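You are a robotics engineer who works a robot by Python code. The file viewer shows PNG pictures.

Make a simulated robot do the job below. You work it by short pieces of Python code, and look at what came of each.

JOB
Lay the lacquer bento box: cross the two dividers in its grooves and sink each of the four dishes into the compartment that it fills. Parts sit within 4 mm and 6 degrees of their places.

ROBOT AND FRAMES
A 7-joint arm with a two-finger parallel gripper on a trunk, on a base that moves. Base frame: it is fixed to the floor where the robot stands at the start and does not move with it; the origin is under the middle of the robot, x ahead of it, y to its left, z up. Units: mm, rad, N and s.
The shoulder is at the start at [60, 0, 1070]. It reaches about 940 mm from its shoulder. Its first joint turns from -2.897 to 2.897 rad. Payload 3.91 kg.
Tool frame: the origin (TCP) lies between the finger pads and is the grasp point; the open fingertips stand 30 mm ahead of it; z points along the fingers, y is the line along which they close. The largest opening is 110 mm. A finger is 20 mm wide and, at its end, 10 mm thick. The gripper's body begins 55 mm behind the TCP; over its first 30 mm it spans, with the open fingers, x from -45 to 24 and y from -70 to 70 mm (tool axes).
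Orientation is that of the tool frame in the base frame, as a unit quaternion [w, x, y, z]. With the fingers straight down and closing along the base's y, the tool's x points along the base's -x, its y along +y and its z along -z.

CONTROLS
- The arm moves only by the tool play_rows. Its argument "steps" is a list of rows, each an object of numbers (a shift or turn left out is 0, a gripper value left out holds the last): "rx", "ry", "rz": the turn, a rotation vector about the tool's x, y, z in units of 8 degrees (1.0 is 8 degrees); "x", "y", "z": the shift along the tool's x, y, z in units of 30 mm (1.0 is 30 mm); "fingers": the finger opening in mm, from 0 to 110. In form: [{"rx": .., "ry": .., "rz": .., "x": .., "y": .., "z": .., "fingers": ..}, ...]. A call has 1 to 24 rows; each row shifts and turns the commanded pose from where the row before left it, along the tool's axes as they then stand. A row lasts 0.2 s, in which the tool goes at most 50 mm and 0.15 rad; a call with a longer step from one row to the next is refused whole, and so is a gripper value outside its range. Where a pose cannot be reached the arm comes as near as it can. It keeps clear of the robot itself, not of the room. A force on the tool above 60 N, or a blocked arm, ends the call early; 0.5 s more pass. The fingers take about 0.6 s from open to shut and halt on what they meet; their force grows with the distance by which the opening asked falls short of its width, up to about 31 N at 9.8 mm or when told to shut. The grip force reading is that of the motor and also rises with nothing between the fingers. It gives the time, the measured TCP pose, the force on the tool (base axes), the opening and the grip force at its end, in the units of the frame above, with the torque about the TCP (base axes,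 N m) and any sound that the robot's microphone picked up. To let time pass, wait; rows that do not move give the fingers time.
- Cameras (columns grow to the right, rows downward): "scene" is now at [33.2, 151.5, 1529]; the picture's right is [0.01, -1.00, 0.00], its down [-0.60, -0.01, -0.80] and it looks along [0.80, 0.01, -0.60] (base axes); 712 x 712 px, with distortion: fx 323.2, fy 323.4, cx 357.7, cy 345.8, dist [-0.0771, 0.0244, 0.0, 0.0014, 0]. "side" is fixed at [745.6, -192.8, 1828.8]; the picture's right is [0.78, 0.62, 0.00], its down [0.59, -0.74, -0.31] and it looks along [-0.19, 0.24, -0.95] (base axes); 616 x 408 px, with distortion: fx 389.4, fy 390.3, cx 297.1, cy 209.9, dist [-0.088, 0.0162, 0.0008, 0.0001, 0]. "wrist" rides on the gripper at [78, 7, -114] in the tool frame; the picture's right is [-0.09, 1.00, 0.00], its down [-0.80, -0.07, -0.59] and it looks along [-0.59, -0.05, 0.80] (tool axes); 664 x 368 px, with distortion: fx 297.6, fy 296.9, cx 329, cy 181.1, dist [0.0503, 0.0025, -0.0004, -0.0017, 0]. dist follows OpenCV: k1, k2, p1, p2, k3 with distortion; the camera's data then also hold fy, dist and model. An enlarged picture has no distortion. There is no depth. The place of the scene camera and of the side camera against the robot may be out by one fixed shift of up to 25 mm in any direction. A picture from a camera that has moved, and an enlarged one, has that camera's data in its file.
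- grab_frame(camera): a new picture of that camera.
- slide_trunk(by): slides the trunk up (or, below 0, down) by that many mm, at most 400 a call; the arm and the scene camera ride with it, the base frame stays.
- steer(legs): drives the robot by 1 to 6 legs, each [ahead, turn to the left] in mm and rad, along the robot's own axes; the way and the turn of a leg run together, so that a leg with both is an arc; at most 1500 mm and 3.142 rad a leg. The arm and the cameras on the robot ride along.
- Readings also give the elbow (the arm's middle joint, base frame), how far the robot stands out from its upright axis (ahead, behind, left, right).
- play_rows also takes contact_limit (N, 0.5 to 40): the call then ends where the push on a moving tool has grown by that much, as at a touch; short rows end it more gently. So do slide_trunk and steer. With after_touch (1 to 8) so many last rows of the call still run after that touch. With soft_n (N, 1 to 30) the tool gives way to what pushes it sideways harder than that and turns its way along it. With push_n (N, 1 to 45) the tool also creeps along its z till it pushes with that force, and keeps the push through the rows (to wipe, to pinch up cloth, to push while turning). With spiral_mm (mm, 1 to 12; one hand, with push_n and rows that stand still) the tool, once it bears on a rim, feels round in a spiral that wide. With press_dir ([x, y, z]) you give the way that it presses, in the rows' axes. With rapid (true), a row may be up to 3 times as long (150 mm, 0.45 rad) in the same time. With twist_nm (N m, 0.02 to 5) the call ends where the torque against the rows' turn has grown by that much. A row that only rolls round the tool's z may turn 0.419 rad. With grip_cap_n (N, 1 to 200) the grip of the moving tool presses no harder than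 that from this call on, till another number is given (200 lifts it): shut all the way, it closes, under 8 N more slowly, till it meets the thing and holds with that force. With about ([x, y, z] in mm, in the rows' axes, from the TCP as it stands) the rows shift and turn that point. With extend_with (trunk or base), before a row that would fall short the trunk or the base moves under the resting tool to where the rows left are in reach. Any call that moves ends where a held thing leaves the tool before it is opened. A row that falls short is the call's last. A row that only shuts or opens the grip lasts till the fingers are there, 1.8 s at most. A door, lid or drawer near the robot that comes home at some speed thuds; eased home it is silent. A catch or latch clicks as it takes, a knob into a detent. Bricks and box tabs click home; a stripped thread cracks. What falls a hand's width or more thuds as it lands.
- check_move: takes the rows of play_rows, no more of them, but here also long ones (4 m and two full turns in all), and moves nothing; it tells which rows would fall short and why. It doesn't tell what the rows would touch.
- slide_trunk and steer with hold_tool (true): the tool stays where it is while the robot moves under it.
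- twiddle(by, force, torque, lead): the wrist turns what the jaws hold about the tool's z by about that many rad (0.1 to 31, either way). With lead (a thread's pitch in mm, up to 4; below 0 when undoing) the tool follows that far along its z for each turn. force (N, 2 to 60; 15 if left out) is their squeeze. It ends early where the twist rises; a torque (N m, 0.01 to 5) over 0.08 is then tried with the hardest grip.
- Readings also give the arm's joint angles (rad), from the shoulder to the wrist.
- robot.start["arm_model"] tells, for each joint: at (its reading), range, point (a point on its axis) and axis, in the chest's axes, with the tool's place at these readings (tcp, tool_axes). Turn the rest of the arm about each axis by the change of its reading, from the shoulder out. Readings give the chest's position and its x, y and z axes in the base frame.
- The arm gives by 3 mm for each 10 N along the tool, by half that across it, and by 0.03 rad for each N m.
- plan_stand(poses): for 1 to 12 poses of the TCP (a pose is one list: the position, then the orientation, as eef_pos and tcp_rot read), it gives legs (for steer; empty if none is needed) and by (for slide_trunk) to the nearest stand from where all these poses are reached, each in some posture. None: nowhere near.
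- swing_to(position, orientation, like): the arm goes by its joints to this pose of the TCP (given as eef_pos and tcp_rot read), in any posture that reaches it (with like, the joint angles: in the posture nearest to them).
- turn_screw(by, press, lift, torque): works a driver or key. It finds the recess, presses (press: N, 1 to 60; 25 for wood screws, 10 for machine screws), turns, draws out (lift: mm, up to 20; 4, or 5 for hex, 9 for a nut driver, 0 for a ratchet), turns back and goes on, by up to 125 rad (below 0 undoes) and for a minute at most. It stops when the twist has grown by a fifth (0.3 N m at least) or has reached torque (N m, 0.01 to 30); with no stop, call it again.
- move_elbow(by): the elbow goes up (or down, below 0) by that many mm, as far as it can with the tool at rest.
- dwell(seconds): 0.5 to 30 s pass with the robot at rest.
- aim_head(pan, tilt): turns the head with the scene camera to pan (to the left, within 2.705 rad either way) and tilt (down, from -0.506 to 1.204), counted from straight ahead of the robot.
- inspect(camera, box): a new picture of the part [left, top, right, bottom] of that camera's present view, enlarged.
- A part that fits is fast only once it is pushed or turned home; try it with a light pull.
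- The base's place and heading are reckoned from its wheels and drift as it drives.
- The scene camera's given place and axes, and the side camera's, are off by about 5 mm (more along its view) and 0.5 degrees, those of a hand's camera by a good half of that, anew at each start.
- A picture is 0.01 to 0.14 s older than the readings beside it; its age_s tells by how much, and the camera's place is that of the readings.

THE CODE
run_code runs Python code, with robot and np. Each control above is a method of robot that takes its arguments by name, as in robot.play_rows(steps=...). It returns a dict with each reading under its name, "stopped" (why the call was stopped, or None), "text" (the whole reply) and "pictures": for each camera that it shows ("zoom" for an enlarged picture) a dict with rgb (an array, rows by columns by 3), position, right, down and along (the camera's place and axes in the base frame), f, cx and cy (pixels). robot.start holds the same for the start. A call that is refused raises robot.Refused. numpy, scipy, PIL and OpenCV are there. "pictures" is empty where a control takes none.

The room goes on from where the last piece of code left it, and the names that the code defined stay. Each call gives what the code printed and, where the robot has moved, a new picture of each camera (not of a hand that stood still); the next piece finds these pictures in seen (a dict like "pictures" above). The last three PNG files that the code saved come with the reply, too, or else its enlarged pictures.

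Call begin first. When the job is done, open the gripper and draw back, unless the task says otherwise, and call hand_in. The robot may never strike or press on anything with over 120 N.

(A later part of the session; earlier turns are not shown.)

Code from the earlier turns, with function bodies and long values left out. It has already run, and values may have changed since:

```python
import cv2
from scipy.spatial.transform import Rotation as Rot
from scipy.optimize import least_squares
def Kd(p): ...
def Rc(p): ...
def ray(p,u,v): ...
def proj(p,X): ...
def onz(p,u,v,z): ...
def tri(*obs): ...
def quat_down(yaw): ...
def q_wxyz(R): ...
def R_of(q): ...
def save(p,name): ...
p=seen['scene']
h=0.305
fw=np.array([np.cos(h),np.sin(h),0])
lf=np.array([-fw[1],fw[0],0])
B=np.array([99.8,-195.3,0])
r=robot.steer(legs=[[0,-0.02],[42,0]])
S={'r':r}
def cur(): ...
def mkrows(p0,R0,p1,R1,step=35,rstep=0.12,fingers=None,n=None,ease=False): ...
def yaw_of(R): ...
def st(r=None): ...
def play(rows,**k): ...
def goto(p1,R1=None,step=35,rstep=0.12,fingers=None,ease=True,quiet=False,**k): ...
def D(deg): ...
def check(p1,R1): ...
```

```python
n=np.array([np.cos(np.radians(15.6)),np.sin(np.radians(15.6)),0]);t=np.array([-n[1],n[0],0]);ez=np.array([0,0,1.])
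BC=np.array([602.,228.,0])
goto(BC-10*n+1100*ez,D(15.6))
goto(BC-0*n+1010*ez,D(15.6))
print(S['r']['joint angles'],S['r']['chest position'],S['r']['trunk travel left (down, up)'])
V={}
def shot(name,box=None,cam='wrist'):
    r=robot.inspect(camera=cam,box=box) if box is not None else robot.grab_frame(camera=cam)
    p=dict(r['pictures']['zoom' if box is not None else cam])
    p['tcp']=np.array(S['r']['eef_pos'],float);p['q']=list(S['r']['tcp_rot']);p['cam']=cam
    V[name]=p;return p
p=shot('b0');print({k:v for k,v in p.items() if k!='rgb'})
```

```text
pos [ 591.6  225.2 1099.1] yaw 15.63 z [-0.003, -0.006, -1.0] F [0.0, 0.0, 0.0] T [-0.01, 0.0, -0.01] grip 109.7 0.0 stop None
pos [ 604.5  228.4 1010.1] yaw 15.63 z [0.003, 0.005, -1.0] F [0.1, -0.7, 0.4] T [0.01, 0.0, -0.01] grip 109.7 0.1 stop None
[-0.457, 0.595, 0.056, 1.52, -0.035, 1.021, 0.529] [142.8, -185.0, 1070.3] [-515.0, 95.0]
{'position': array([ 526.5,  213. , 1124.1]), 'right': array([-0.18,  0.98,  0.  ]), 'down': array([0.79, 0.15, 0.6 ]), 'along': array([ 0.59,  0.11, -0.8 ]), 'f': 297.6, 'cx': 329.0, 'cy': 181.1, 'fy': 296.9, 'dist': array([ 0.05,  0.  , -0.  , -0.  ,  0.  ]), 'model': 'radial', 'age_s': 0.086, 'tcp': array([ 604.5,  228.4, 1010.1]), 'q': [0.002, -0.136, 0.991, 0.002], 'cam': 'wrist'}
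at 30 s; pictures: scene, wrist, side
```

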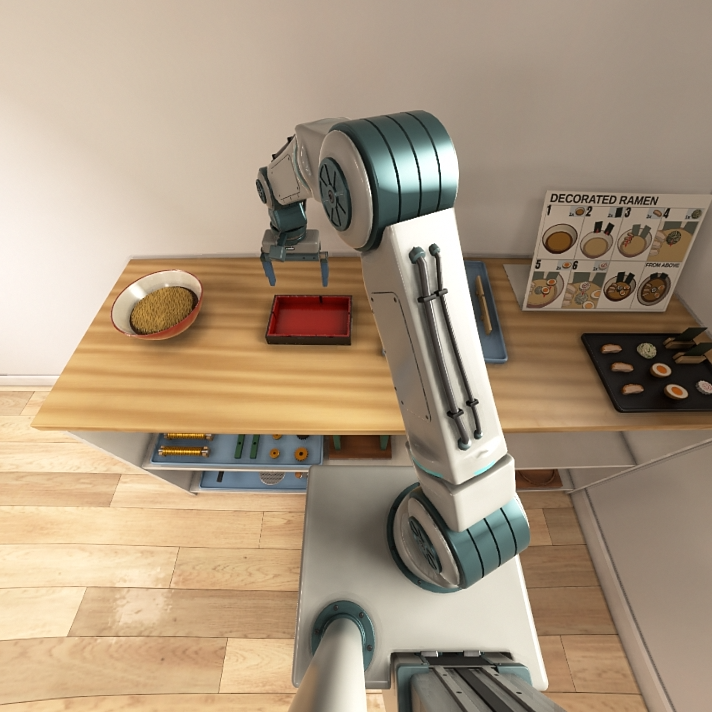

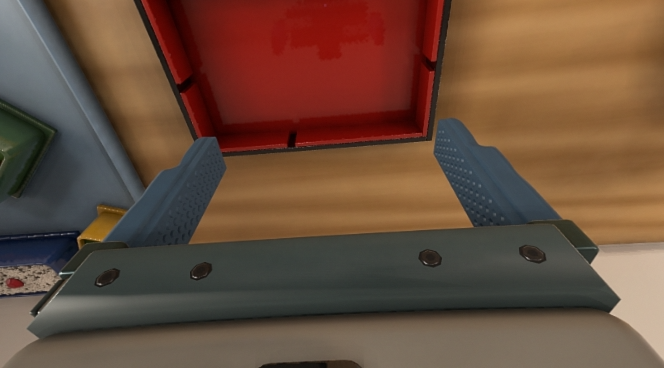

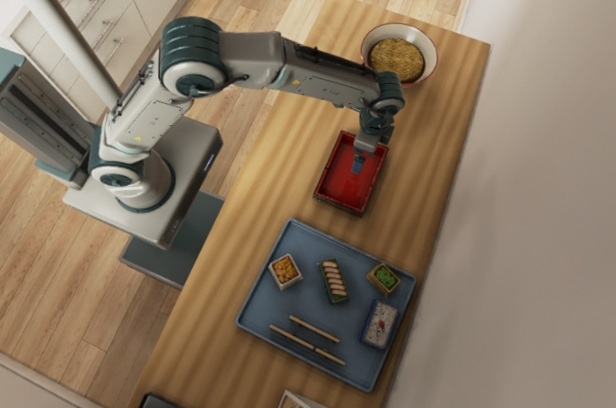

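```python
p0=robot.start['pictures']['wrist']
Rt0=np.array(robot.start['arm_model']['tool_axes']).T
RTC=Rot.from_matrix(Rt0).inv()*Rot.from_matrix(Rc(p0))
PTC=Rot.from_matrix(Rt0).inv().apply(p0['position']-np.array(robot.start['eef_pos']))
print(RTC.as_matrix(),PTC)
def Rtool(p): return Rot.from_matrix(Rc(p))*RTC.inv()
def cur():
    r=S['r']
    if 'wrist' in r['pictures']: return np.array(r['eef_pos'],float),Rtool(r['pictures']['wrist'])
    return np.array(r['eef_pos'],float),R_of(r['tcp_rot'])
def st(r=None):
    r=r or S['r'];P,R=cur()
    print('pos',P,'nt',np.array([P@n,P@t]),'yaw %.2f'%yaw_of(R),'z',np.round(R.as_matrix()[:2,2],4).tolist(),'F',r['force'],'T',r['torque'],'grip',r['grip_width'],r['finger_force'],'stop',r['stopped'])
print(S['r']['pictures'].keys())
st()
for rows in ([{}],[{}],[dict(x=1/30)],[dict(x=1/30)],[dict(x=1/30)],[dict(x=1)],[dict(x=1)],[dict(x=-1/30)],[dict(x=-1/30)],[dict(y=1/30)],[dict(y=1/30)],[dict(y=-1/30)],[dict(y=-1/30)]):
    rows=[dict(dict(x=0),**q) for q in rows]
    play(rows);print(rows,end=' ');st()
```

```text
[[-0.09 -0.8  -0.59]
 [ 1.   -0.07 -0.05]
 [-0.   -0.59  0.8 ]] [  77.99    7.39 -114.21]
dict_keys([])
pos [ 604.5  228.4 1010.1] nt [643.65  57.42] yaw 15.63 z [0.0034, 0.0045] F [0.1, -0.7, 0.4] T [0.01, 0.0, -0.01] grip 109.7 0.1 stop None
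[{'x': 0}] pos [ 604.6  228.5 1010.3] nt [643.78  57.49] yaw 15.63 z [0.0031, 0.0065] F [0.1, -0.1, -0.3] T [0.02, -0.01, -0.03] grip 109.7 0.1 stop None
[{'x': 0}] pos [ 604.6  228.6 1010. ] nt [643.8   57.59] yaw 15.63 z [0.0031, 0.0065] F [0.4, 0.5, -1.0] T [0.05, -0.02, -0.01] grip 109.7 0.0 stop None
[{'x': 0.03333333333333333}] pos [ 602.3  228.2 1009.5] nt [641.48  57.82] yaw 15.63 z [0.0031, 0.0065] F [0.1, -0.3, 0.1] T [0.01, 0.0, 0.01] grip 109.7 0.0 stop None
[{'x': 0.03333333333333333}] pos [ 601.1  230.4 1010.2] nt [640.92  60.26] yaw 15.63 z [0.0031, 0.0065] F [0.4, 0.1, 0.7] T [0.02, -0.03, 0.0] grip 109.7 0.1 stop None
[{'x': 0.03333333333333333}] pos [ 600.7  227.8 1009.6] nt [639.83  57.87] yaw 15.63 z [0.0031, 0.0065] F [-0.5, 0.0, 0.4] T [-0.01, 0.0, 0.02] grip 109.7 0.2 stop None
[{'x': 1}] pos [ 572.8  219.4 1008.3] nt [610.7   57.28] yaw 15.63 z [0.0051, 0.0068] F [0.0, 0.9, 0.4] T [-0.02, 0.0, 0.0] grip 109.7 0.1 stop None
[{'x': 1}] pos [ 543.8  209.6 1008.4] nt [580.13  55.64] yaw 15.63 z [0.0051, 0.0068] F [0.2, 0.4, -0.5] T [0.01, 0.01, 0.0] grip 109.7 0.1 stop None
[{'x': -0.03333333333333333}] pos [ 543.5  211.2 1008.5] nt [580.27  57.26] yaw 15.74 z [0.0034, 0.0045] F [0.7, -0.7, -0.3] T [0.03, 0.03, -0.01] grip 109.7 0.0 stop None
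[{'x': -0.03333333333333333}] pos [ 544.8  211.2 1010.4] nt [581.53  56.91] yaw 15.74 z [0.0051, 0.0068] F [0.2, -1.2, -0.3] T [0.0, 0.03, 0.0] grip 109.7 0.0 stop None
[{'x': 0, 'y': 0.03333333333333333}] pos [ 545.4  213.5 1010.6] nt [582.72  58.97] yaw 15.74 z [0.0034, 0.0045] F [0.5, 0.3, 0.7] T [-0.01, -0.01, -0.02] grip 109.7 0.1 stop None
[{'x': 0, 'y': 0.03333333333333333}] pos [ 542.9  215.5 1009.8] nt [580.85  61.56] yaw 15.74 z [0.0034, 0.0045] F [0.7, -0.3, 0.8] T [-0.01, 0.02, 0.0] grip 109.7 0.0 stop None
[{'x': 0, 'y': -0.03333333333333333}] pos [ 545.   213.1 1009.2] nt [582.23  58.69] yaw 15.74 z [0.0034, 0.0045] F [-0.6, -0.4, -0.3] T [0.01, 0.01, 0.02] grip 109.7 0.0 stop None
[{'x': 0, 'y': -0.03333333333333333}] pos [ 544.5  212.  1009.8] nt [581.45  57.76] yaw 15.74 z [0.0034, 0.0045] F [0.1, 0.0, -0.8] T [0.0, -0.05, -0.01] grip 109.7 0.0 stop None
at 37 s; pictures: scene, wrist, side
```

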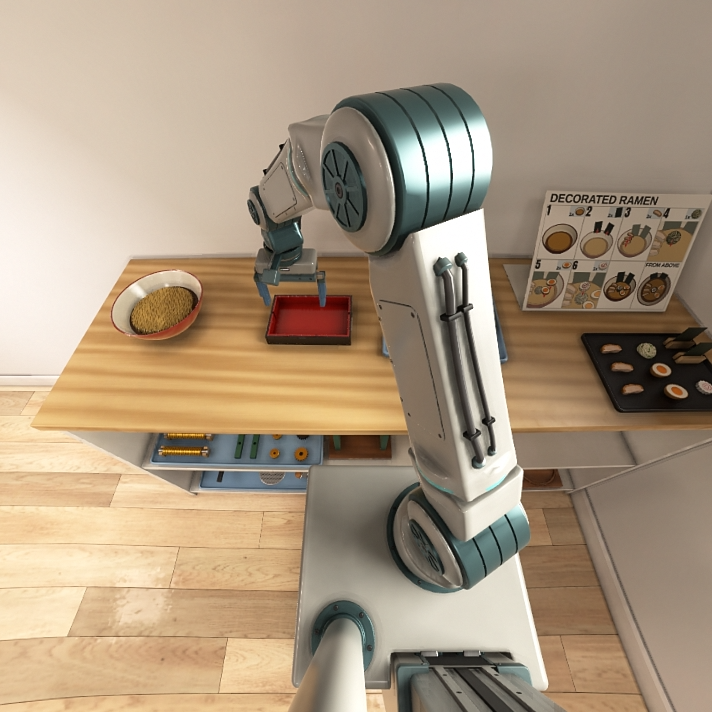

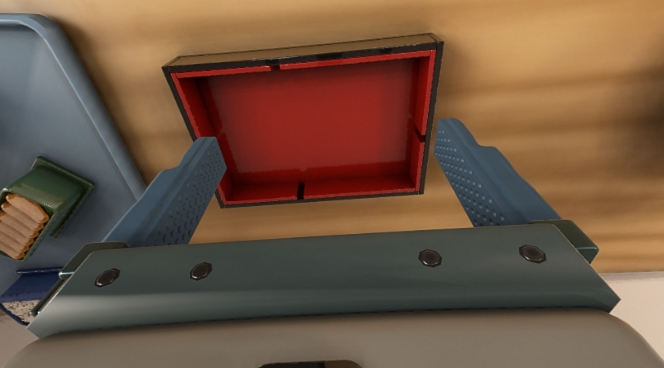

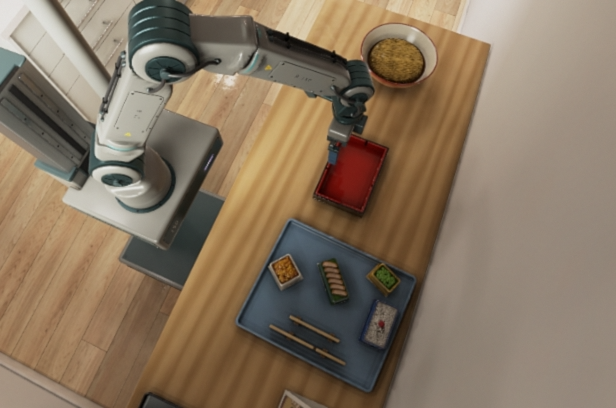

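```python
p=shot('tmp')
CMD={'P':581.0*n+57.6*t+1009.6*ez,'R':Rtool(p)}
LOG=[]
def adv(P,R,rows):
    for q in rows:
        P=P+R.apply(np.array([q.get('x',0),q.get('y',0),q.get('z',0)])*30)
        R=R*Rot.from_rotvec(np.array([q.get('rx',0),q.get('ry',0),q.get('rz',0)])*np.radians(8))
    return P,R
def st():
    r=S['r'];P,R=cur();e=P-CMD['P'];er=(R*CMD['R'].inv()).as_rotvec()
    print('cmd nt',np.array([CMD['P']@n,CMD['P']@t,CMD['P'][2]]),'yaw %.2f'%yaw_of(CMD['R']),'err nt',np.array([e@n,e@t,e[2]]),'mrad',np.round(er*1e3).tolist(),'F',r['force'],'T',r['torque'],'grip',r['grip_width'],r['finger_force'],'stop',r['stopped'])
def play(rows,**k):
    for i in range(0,len(rows),24):
        r=robot.play_rows(steps=rows[i:i+24],**k);S['r']=r
        if r['stopped']:
            print('STOPPED',r['stopped']);CMD['P'],_=cur();CMD['R']=adv(CMD['P'],CMD['R'],[])[1];break
        CMD['P'],CMD['R']=adv(CMD['P'],CMD['R'],rows[i:i+24])
    LOG.append((CMD['P'].copy(),CMD['R'],np.array(r['eef_pos']),R_of(r['tcp_rot']),r['joint angles']))
    return r
def goto(p1,R1=None,step=35,rstep=0.12,fingers=None,ease=True,quiet=False,**k):
    p0,R0=CMD['P'],CMD['R']
    if R1 is None:R1=R0
    r=play(mkrows(p0,R0,p1,R1,step,rstep,fingers,ease=ease),**k)
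    if not quiet: st()
    return r
def NT(a,b,z): return a*n+b*t+z*ez
def nt(X): X=np.asarray(X);return np.stack([X@n,X@t,X[...,2]],-1)
def shot(name,box=None,cam='wrist'):
    r=robot.inspect(camera=cam,box=[int(x) for x in box]) if box is not None else robot.grab_frame(camera=cam)
    p=dict(r['pictures']['zoom' if box is not None else cam])
    p['tcp']=np.array(S['r']['eef_pos'],float);p['q']=list(S['r']['tcp_rot']);p['cam']=cam;p['cmdP']=CMD['P'].copy();p['cmdR']=CMD['R'];p['j']=S['r']['joint angles']
    V[name]=p;return p
def shot_at(name,pts,margin=12,cam='wrist'):
    f=shot(name+'_full',cam=cam);uv=proj(f,pts);H,W=f['rgb'].shape[:2]
    lo=np.maximum(uv.min(0)-margin,0);hi=np.minimum(uv.max(0)+margin,[W,H])
    return shot(name,[lo[0],lo[1],hi[0],hi[1]],cam)
BOXPTS=np.array([NT(a_,b_,z_) for a_ in (568,716) for b_ in (-45,168) for z_ in (840,876)])
goto(NT(575,62,1030),D(15.6));shot_at('b1',BOXPTS)
goto(NT(642,150,1050),D(-74.4));shot_at('b2',BOXPTS)
goto(NT(642,62,1050),D(15.6));
goto(NT(642,-25,1050),D(105.6));shot_at('b3',BOXPTS)
```

```text
cmd nt [ 575.   62. 1030.] yaw 15.60 err nt [ 0.54 -1.24 -0.3 ] mrad [1.0, 4.0, -7.0] F [0.7, -0.5, 0.6] T [0.0, -0.02, 0.01] grip 109.7 0.1 stop None
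cmd nt [ 642.  150. 1050.] yaw -74.40 err nt [1.65 1.49 0.5 ] mrad [-4.0, 1.0, -6.0] F [-0.2, -0.6, 0.2] T [0.03, 0.04, 0.01] grip 109.7 0.0 stop None
cmd nt [ 642.   62. 1050.] yaw 15.60 err nt [ 3.22 -0.45 -1.3 ] mrad [6.0, 1.0, -1.0] F [0.1, -0.2, 0.0] T [0.02, -0.03, -0.02] grip 109.7 0.0 stop None
cmd nt [ 642.  -25. 1050.] yaw 105.60 err nt [ 1.54  1.68 -0.3 ] mrad [-1.0, -2.0, 2.0] F [0.5, -0.6, -0.1] T [0.01, -0.02, -0.02] grip 109.7 0.1 stop None
at 49 s; pictures: scene, wrist, side, 059_zoom.png, 062_zoom.png, 066_zoom.png
```

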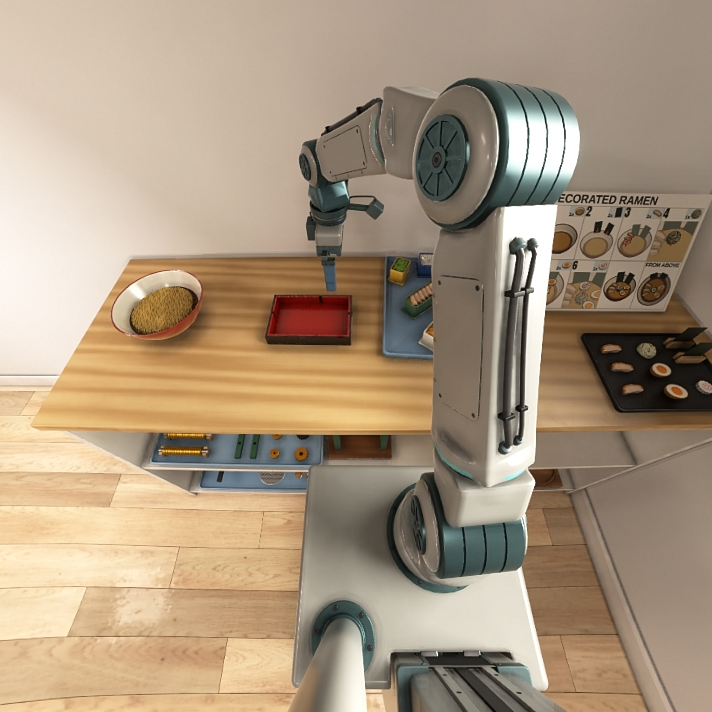

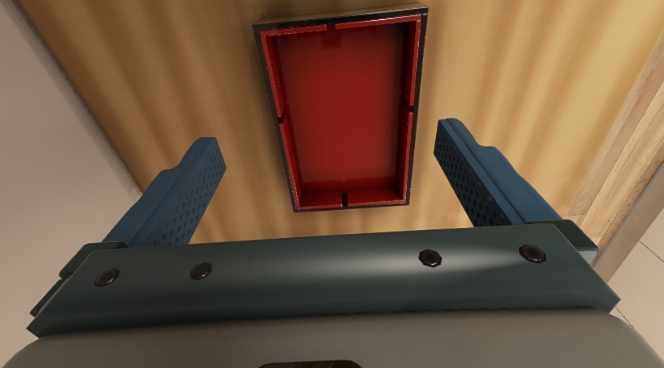

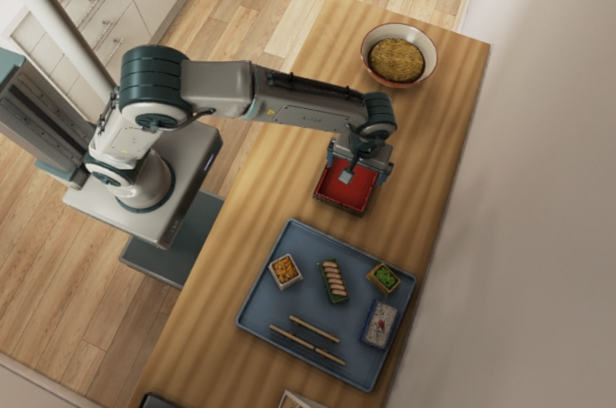

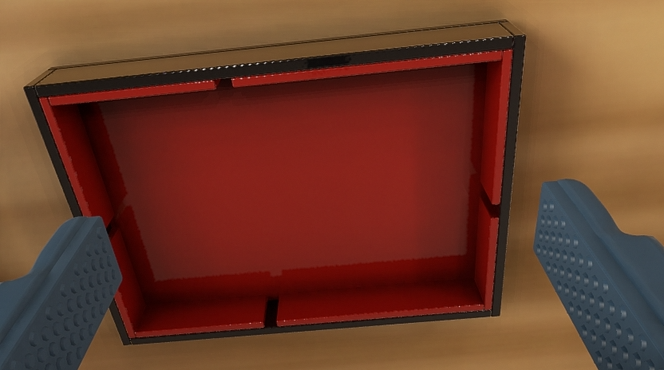

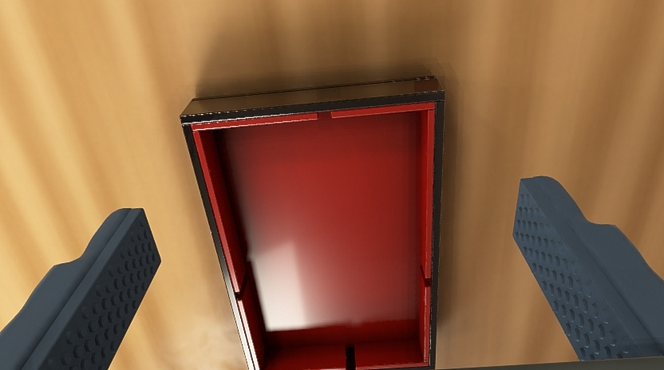

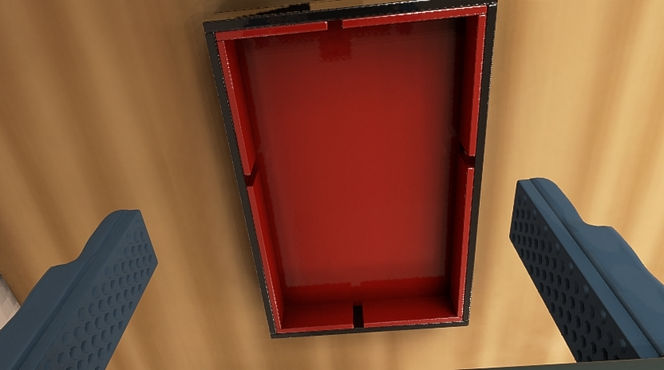

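```python
import time
def mosaic(name,pts=None,box=None,zoom=4,margin=10,cam='wrist',show=True):
    f=shot(name+'_full',cam=cam);H,W=f['rgb'].shape[:2]
    if box is None:
        uv=proj(f,pts);lo=np.maximum(uv.min(0)-margin,0);hi=np.minimum(uv.max(0)+margin,[W,H if cam!='wrist' else 250])
    else: lo=np.array(box[:2],float);hi=np.array(box[2:],float)
    tw=W/zoom;th=(370 if cam=='wrist' else (712 if cam=='scene' else 411))/zoom
    nx=max(1,int(np.ceil((hi[0]-lo[0]-8)/(tw-8))));ny=max(1,int(np.ceil((hi[1]-lo[1]-8)/(th-8))))
    xs=np.linspace(lo[0],hi[0]-tw,nx) if nx>1 else [(lo[0]+hi[0]-tw)/2]
    ys=np.linspace(lo[1],hi[1]-th,ny) if ny>1 else [(lo[1]+hi[1]-th)/2]
    T=[]
    for y in ys:
        for x in xs:
            x=min(max(x,0),W-tw);y=min(max(y,0),H-th)
            T.append(robot.inspect(camera=cam,box=[int(round(x)),int(round(y)),int(round(x+tw)),int(round(y+th))])['pictures']['zoom'])
    F=f['f']*zoom
    ext=np.array([[(0-q['cx'])/q['f'],(0-q['cy'])/q['f'],(q['rgb'].shape[1]-1-q['cx'])/q['f'],(q['rgb'].shape[0]-1-q['cy'])/q['f']] for q in T])
    x0,y0=ext[:,0].min(),ext[:,1].min();x1,y1=ext[:,2].max(),ext[:,3].max()
    cx,cy=-x0*F,-y0*F;w,h=int((x1-x0)*F)+1,int((y1-y0)*F)+1
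    acc=np.zeros((h,w,3),np.float32);ws=np.zeros((h,w),np.float32)
    for q in T:
        s=F/q['f'];M=np.array([[s,0,cx-s*q['cx']],[0,s,cy-s*q['cy']]])
        hh,ww=q['rgb'].shape[:2]
        wt=np.minimum.outer(np.minimum(np.arange(hh)+.2,hh-.8-np.arange(hh)),np.minimum(np.arange(ww)+.2,ww-.8-np.arange(ww))).clip(0,20).astype(np.float32)
        wt=cv2.warpAffine(wt,M,(w,h));acc+=cv2.warpAffine(q['rgb'].astype(np.float32),M,(w,h),flags=cv2.INTER_CUBIC,borderMode=cv2.BORDER_REPLICATE)*wt[...,None];ws+=wt
    img=(acc/np.maximum(ws,1e-6)[...,None]).clip(0,255).astype(np.uint8)
    p={k:v for k,v in f.items() if k not in('rgb','dist','fy','model')};p.update(rgb=img,f=F,cx=cx,cy=cy)
    V[name]=p
    if show: save(p,name+'.png')
    return p
t0=time.time();p=mosaic('b3',BOXPTS);print(time.time()-t0,p['rgb'].shape,p['f'],p['cx'],p['cy'])
```

```text
10.19564962387085 (856, 754, 3) 1190.4 376.5345939557657 660.8587449933244
at 49 s; pictures: b3.png
```

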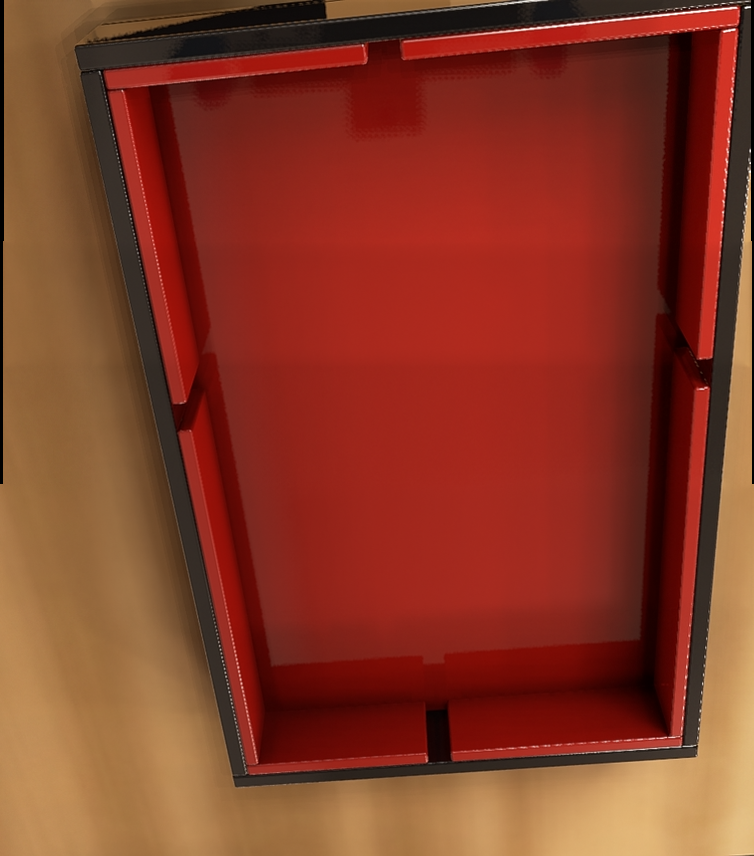

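```python
goto(NT(642,-45,1060),D(105.6));mosaic('b4',BOXPTS,margin=16,show=False)
goto(NT(705,62,1050),D(195.6-1e-3));mosaic('b5',BOXPTS,margin=16)
goto(NT(642,62,1050),D(105.6))
goto(NT(570,62,1050),D(15.6));mosaic('b6',BOXPTS,margin=16)
goto(NT(642,130,1060),D(-74.4));mosaic('b7',BOXPTS,margin=16)
```

```text
cmd nt [ 642.  -45. 1060.] yaw 105.60 err nt [ 1.95  1.22 -1.  ] mrad [-1.0, -2.0, -1.0] F [1.0, -0.4, 0.3] T [0.0, -0.05, -0.01] grip 109.7 0.2 stop None
cmd nt [ 705.   62. 1050.] yaw -164.40 err nt [ 1.12  1.24 -1.2 ] mrad [-2.0, 2.0, -1.0] F [-0.5, -0.7, 0.3] T [0.02, -0.02, 0.01] grip 109.7 0.1 stop None
cmd nt [ 642.   62. 1050.] yaw 105.60 err nt [ 0.04  1.17 -1.3 ] mrad [-0.0, -0.0, -6.0] F [0.0, -0.5, 0.5] T [-0.01, 0.03, -0.01] grip 109.7 0.1 stop None
cmd nt [ 570.   62. 1050.] yaw 15.60 err nt [ 3.11  1.21 -0.2 ] mrad [6.0, -1.0, -5.0] F [0.0, 0.3, 0.5] T [0.04, 0.01, -0.03] grip 109.7 0.0 stop None
cmd nt [ 642.  130. 1060.] yaw -74.40 err nt [1.94 0.23 0.1 ] mrad [3.0, 8.0, -6.0] F [0.0, 0.5, -0.4] T [0.0, -0.01, -0.02] grip 109.7 0.1 stop None
at 65 s; pictures: scene, wrist, side, b5.png, b6.png, b7.png
```

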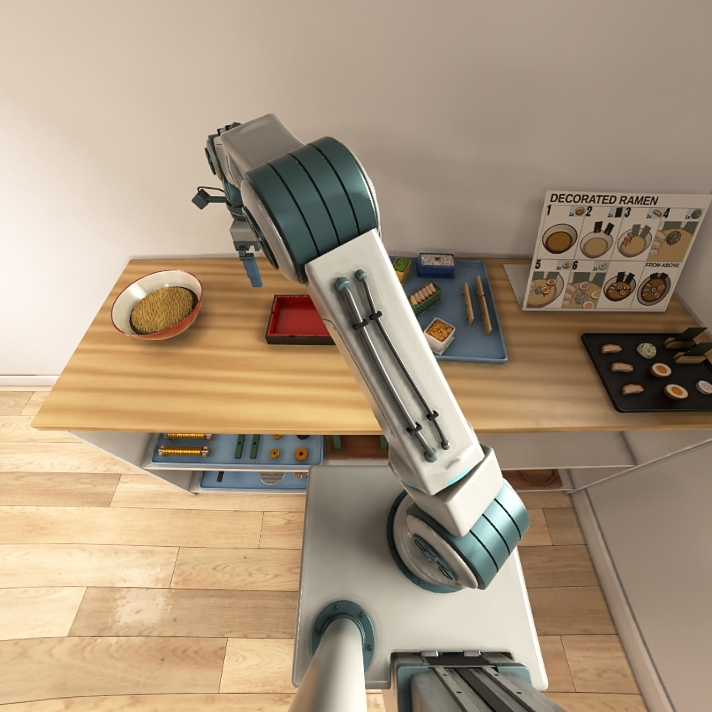

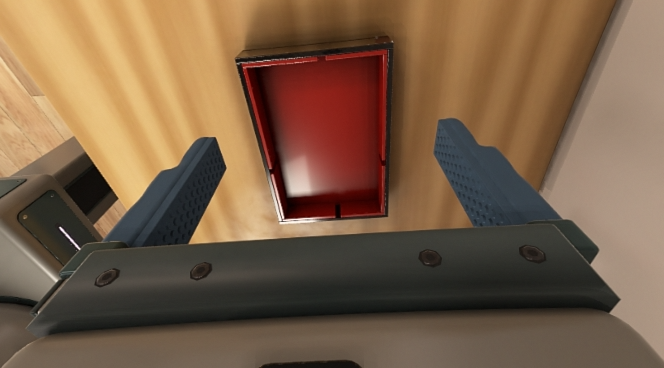

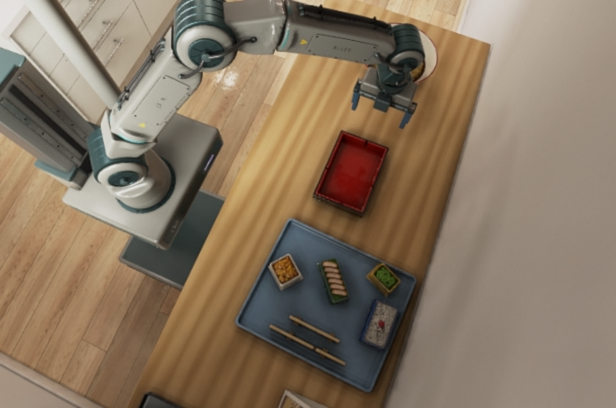

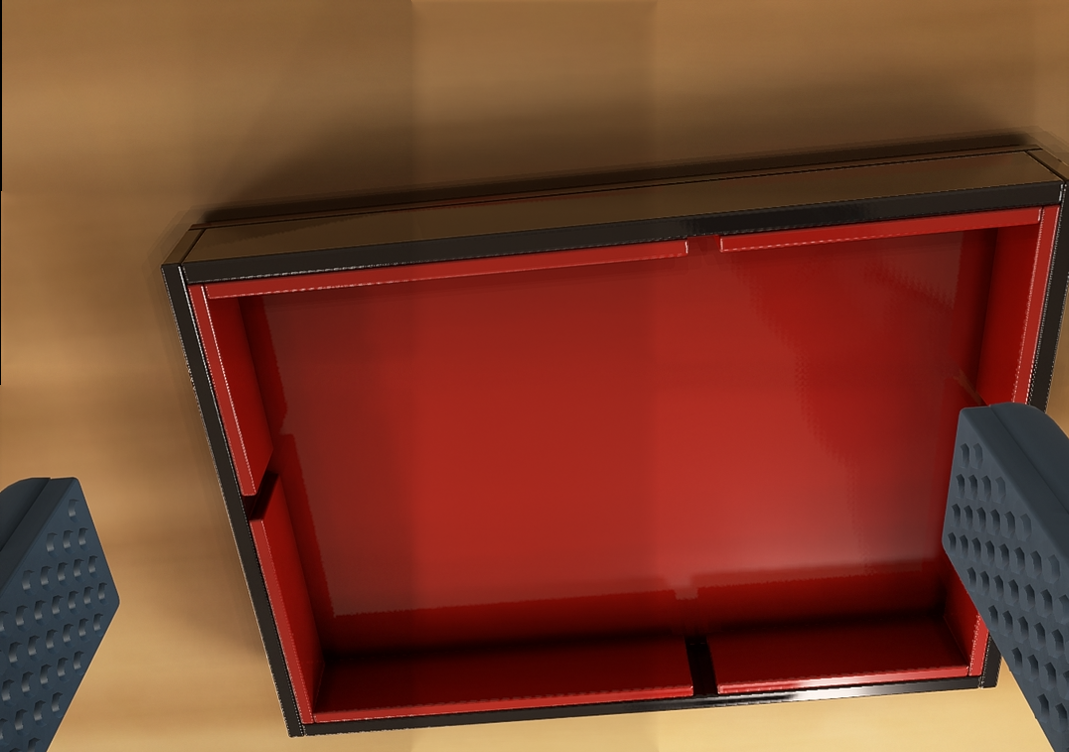

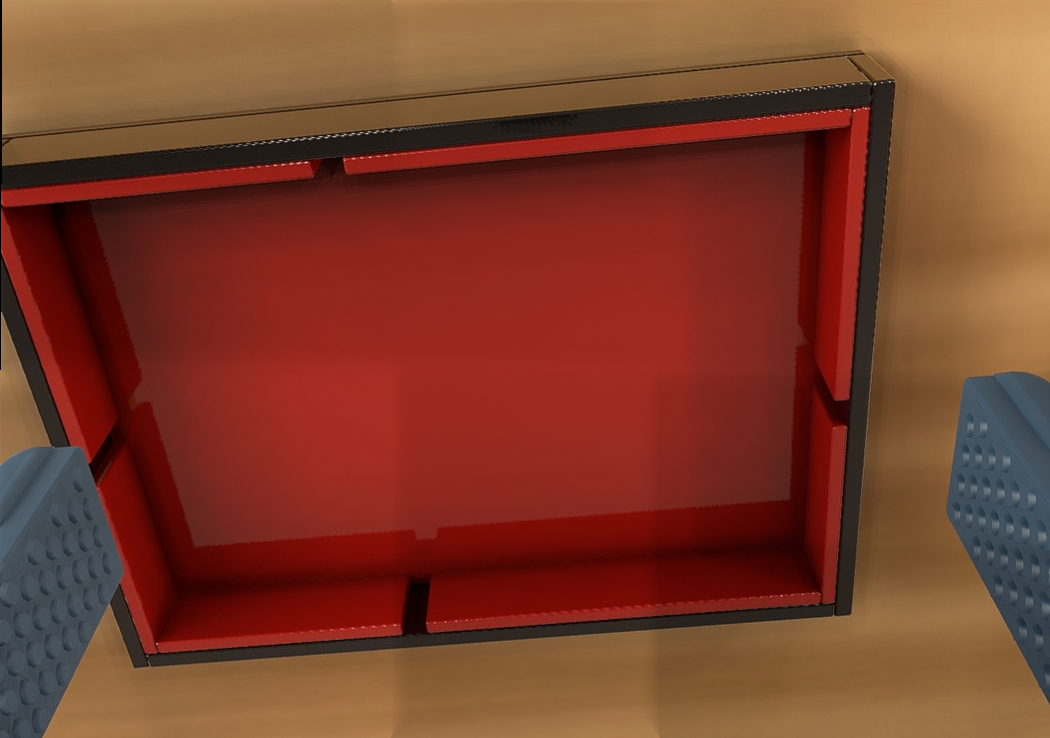

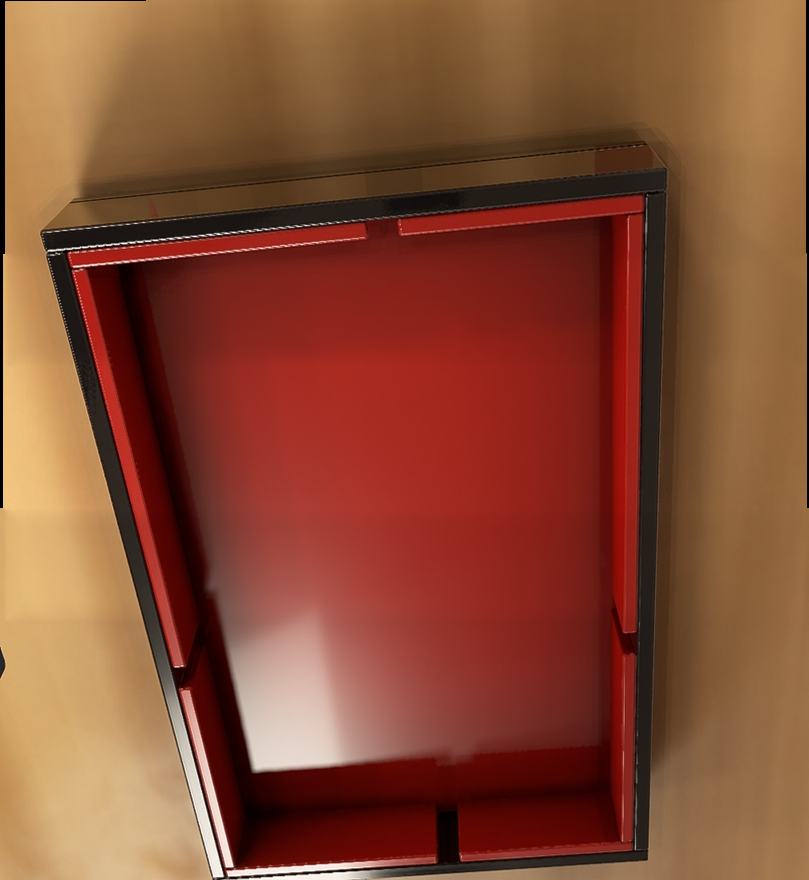

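```python
OBS={
'b3':[('A','-B',76,46),('A','B',235,786),('-A','B',696,756),('a','-b',104,71),('-a','-b',740,8),('a','b',246,774),('-a','b',682,746),('ai','-bi',123,89),('-ai','-bi',720,30),('ai','bi',258,763),('-ai','bi',671,737),
 ('ug+g','-b',367,44),('ug-g','-b',400,41),('ug+g','b',427,762),('ug-g','b',451,760),('a','vg-g',172,404),('a','vg+g',178,431),('-a','vg-g',712,358),('-a','vg+g',709,388)],
'b5':[('A','B',162,266),('-A','B',289,736),('-A','-B',995,687),('a','b',188,286),('a','-b',1059,205),('-a','b',304,724),('-a','-b',981,675),('a','vg+g',687,240),('a','vg-g',720,237),('-a','vg+g',693,695),('-a','vg-g',718,693),('ug+g','b',243,495),('ug-g','b',250,520)],
'b6':[('-A','B',894,80),('A','B',850,614),('A','-B',135,667),('-a','b',870,107),('a','b',835,603),('a','-b',147,654),('-a','vg-g',313,161),('-a','vg+g',343,158),('a','vg-g',403,635),('a','vg+g',427,633),('ug-g','b',849,399),('ug+g','b',847,426)],
'b7':[('-A','B',42,233),('A','B',666,169),('A','-B',647,859),('-a','b',68,252),('a','b',644,195),('a','-b',634,850),('-a','-b',224,877),('ug-g','b',366,222),('ug+g','b',398,219),('ug-g','-b',436,864),('ug+g','-b',459,862),('-a','vg+g',174,667),('-a','vg-g',181,689),('a','vg+g',637,632),('a','vg-g',636,653)]}
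HE=np.zeros(6)  # camera correction: shift in tool axes (mm), turn in camera axes (mrad)
def corr(p,he=None,dp=None):
    he=HE if he is None else he
    q=dict(p)
    if p['cam']!='wrist': return q
    R=Rot.from_matrix(Rc(p));Rt=R*RTC.inv()
    pos=np.array(p['position'])+Rt.apply(he[:3]);R=R*Rot.from_rotvec(he[3:6]*1e-3)
    if dp is not None:
        pos=pos+dp[:3];R=Rot.from_rotvec(dp[3:6]*1e-3)*R
    M=R.as_matrix();q.update(position=pos,right=M[:,0],down=M[:,1],along=M[:,2]);return q
names=['cn','ct','zt','th','A','B','a','b','ai','bi','ug','vg','g']
x0=[642,55,874,0,70.5,103.5,65.5,98.5,61.5,94.5,7,-20,4]
def bw(G,u,v,dz=0):
    th=np.radians(G['th']);c,s=np.cos(th),np.sin(th)
    return NT(G['cn']+c*u-s*v,G['ct']+s*u+c*v,G['zt']+dz)
def res(x):
    G=dict(zip(names,x));he=x[13:19];out=[]
    for i,(k,o) in enumerate(OBS.items()):
        dp=x[19+6*i:25+6*i];q=corr(V[k],he,dp)
        P=np.array([bw(G,eval(e[0],{},G),eval(e[1],{},G)) for e in o])
        out+=list(((proj(q,P)-np.array([e[2:] for e in o]))/1.0).ravel())
        out+=list(dp[:3]/0.8)+list(dp[3:]/0.7)
    out+=list(he[:3]/3)+list(he[3:]/5)
    return np.array(out)
s=least_squares(res,np.r_[x0,np.zeros(6+6*len(OBS))],loss='soft_l1')
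G=dict(zip(names,s.x));sd=np.sqrt(np.diag(np.linalg.inv(s.jac.T@s.jac)))
print({k:round(v,2) for k,v in G.items()});print(sd[:19]);print('he',s.x[13:19]);print(s.x[19:].reshape(-1,6));print('rms',np.sqrt(np.mean(s.fun**2)))
HE=s.x[13:19].copy()
```

```text
{'cn': np.float64(629.74), 'ct': np.float64(40.36), 'zt': np.float64(884.06), 'th': np.float64(0.13), 'A': np.float64(71.92), 'B': np.float64(105.39), 'a': np.float64(67.05), 'b': np.float64(100.51), 'ai': np.float64(63.54), 'bi': np.float64(96.59), 'ug': np.float64(7.08), 'vg': np.float64(-20.36), 'g': np.float64(3.7)}
[0.53 0.68 6.65 0.31 1.51 2.21 1.41 2.1  1.35 2.02 0.19 0.44 0.1  3.1  1.04 3.   1.37 3.37 4.46]
he [ 1.12  1.89  0.03  4.73 -1.48 -2.09]
[[-0.36  0.65 -0.08  0.18  0.   -0.14]
 [ 0.39 -0.63  0.09  0.05 -0.06  0.91]
 [ 0.23 -0.61 -0.08 -0.1  -0.06 -0.06]
 [-0.26  0.6   0.07  0.23 -0.09 -0.39]]
rms 0.7017729347916962
at 65 s; pictures: none, as the robot has not moved
```

```python
from scipy.ndimage import map_coordinates,gaussian_filter1d
def boxpts(): return np.array([bw(G,u,v,dz) for u in(-74,74) for v in (-107,107) for dz in (0,-12)])
goto(NT(630,60,1160),D(-74.4));mosaic('b8',boxpts(),show=False,zoom=5)
goto(NT(630,260,1160),D(-74.4));mosaic('b9',boxpts(),show=False,zoom=5)
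goto(NT(630,110,1000),D(-74.4));mosaic('b10',boxpts(),show=False,zoom=3)
goto(NT(575,40,965),D(15.6));mosaic('b11',boxpts(),zoom=3)
goto(NT(540,-120,1100),D(15.6));mosaic('b12',boxpts(),zoom=5)
goto(NT(540,190,1100),D(15.6));mosaic('b13',boxpts(),zoom=5)
```

```text
cmd nt [ 630.   60. 1160.] yaw -74.40 err nt [ 1.7  -0.38  1.5 ] mrad [5.0, 6.0, -1.0] F [-0.3, -0.1, 0.1] T [0.02, -0.01, 0.0] grip 109.7 0.0 stop None
cmd nt [ 630.  260. 1160.] yaw -74.40 err nt [ 0.99 -6.96 -1.3 ] mrad [2.0, 9.0, -1.0] F [0.3, -0.5, 0.5] T [-0.02, 0.03, 0.01] grip 109.7 0.0 stop None
cmd nt [ 630.  110. 1000.] yaw -74.40 err nt [ 0.27 -6.06 -0.5 ] mrad [3.0, 8.0, -1.0] F [-0.9, -0.3, -0.4] T [-0.02, -0.01, -0.02] grip 109.7 0.1 stop None
cmd nt [575.  40. 965.] yaw 15.60 err nt [ 1.32 -8.42 -0.6 ] mrad [4.0, -1.0, -1.0] F [0.2, -0.3, -0.3] T [0.0, 0.02, -0.03] grip 109.7 0.0 stop None
cmd nt [ 540. -120. 1100.] yaw 15.60 err nt [-1.87 -7.51 -1.7 ] mrad [4.0, -1.0, -3.0] F [-0.2, -0.1, -0.4] T [-0.03, -0.02, -0.02] grip 109.7 0.0 stop None
cmd nt [ 540.  190. 1100.] yaw 15.60 err nt [ 0.7  -7.48  2.6 ] mrad [2.0, 0.0, -3.0] F [0.1, -0.5, -0.3] T [0.0, 0.03, 0.01] grip 109.7 0.0 stop None
at 81 s; pictures: scene, wrist, side, b11.png, b12.png, b13.png
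```

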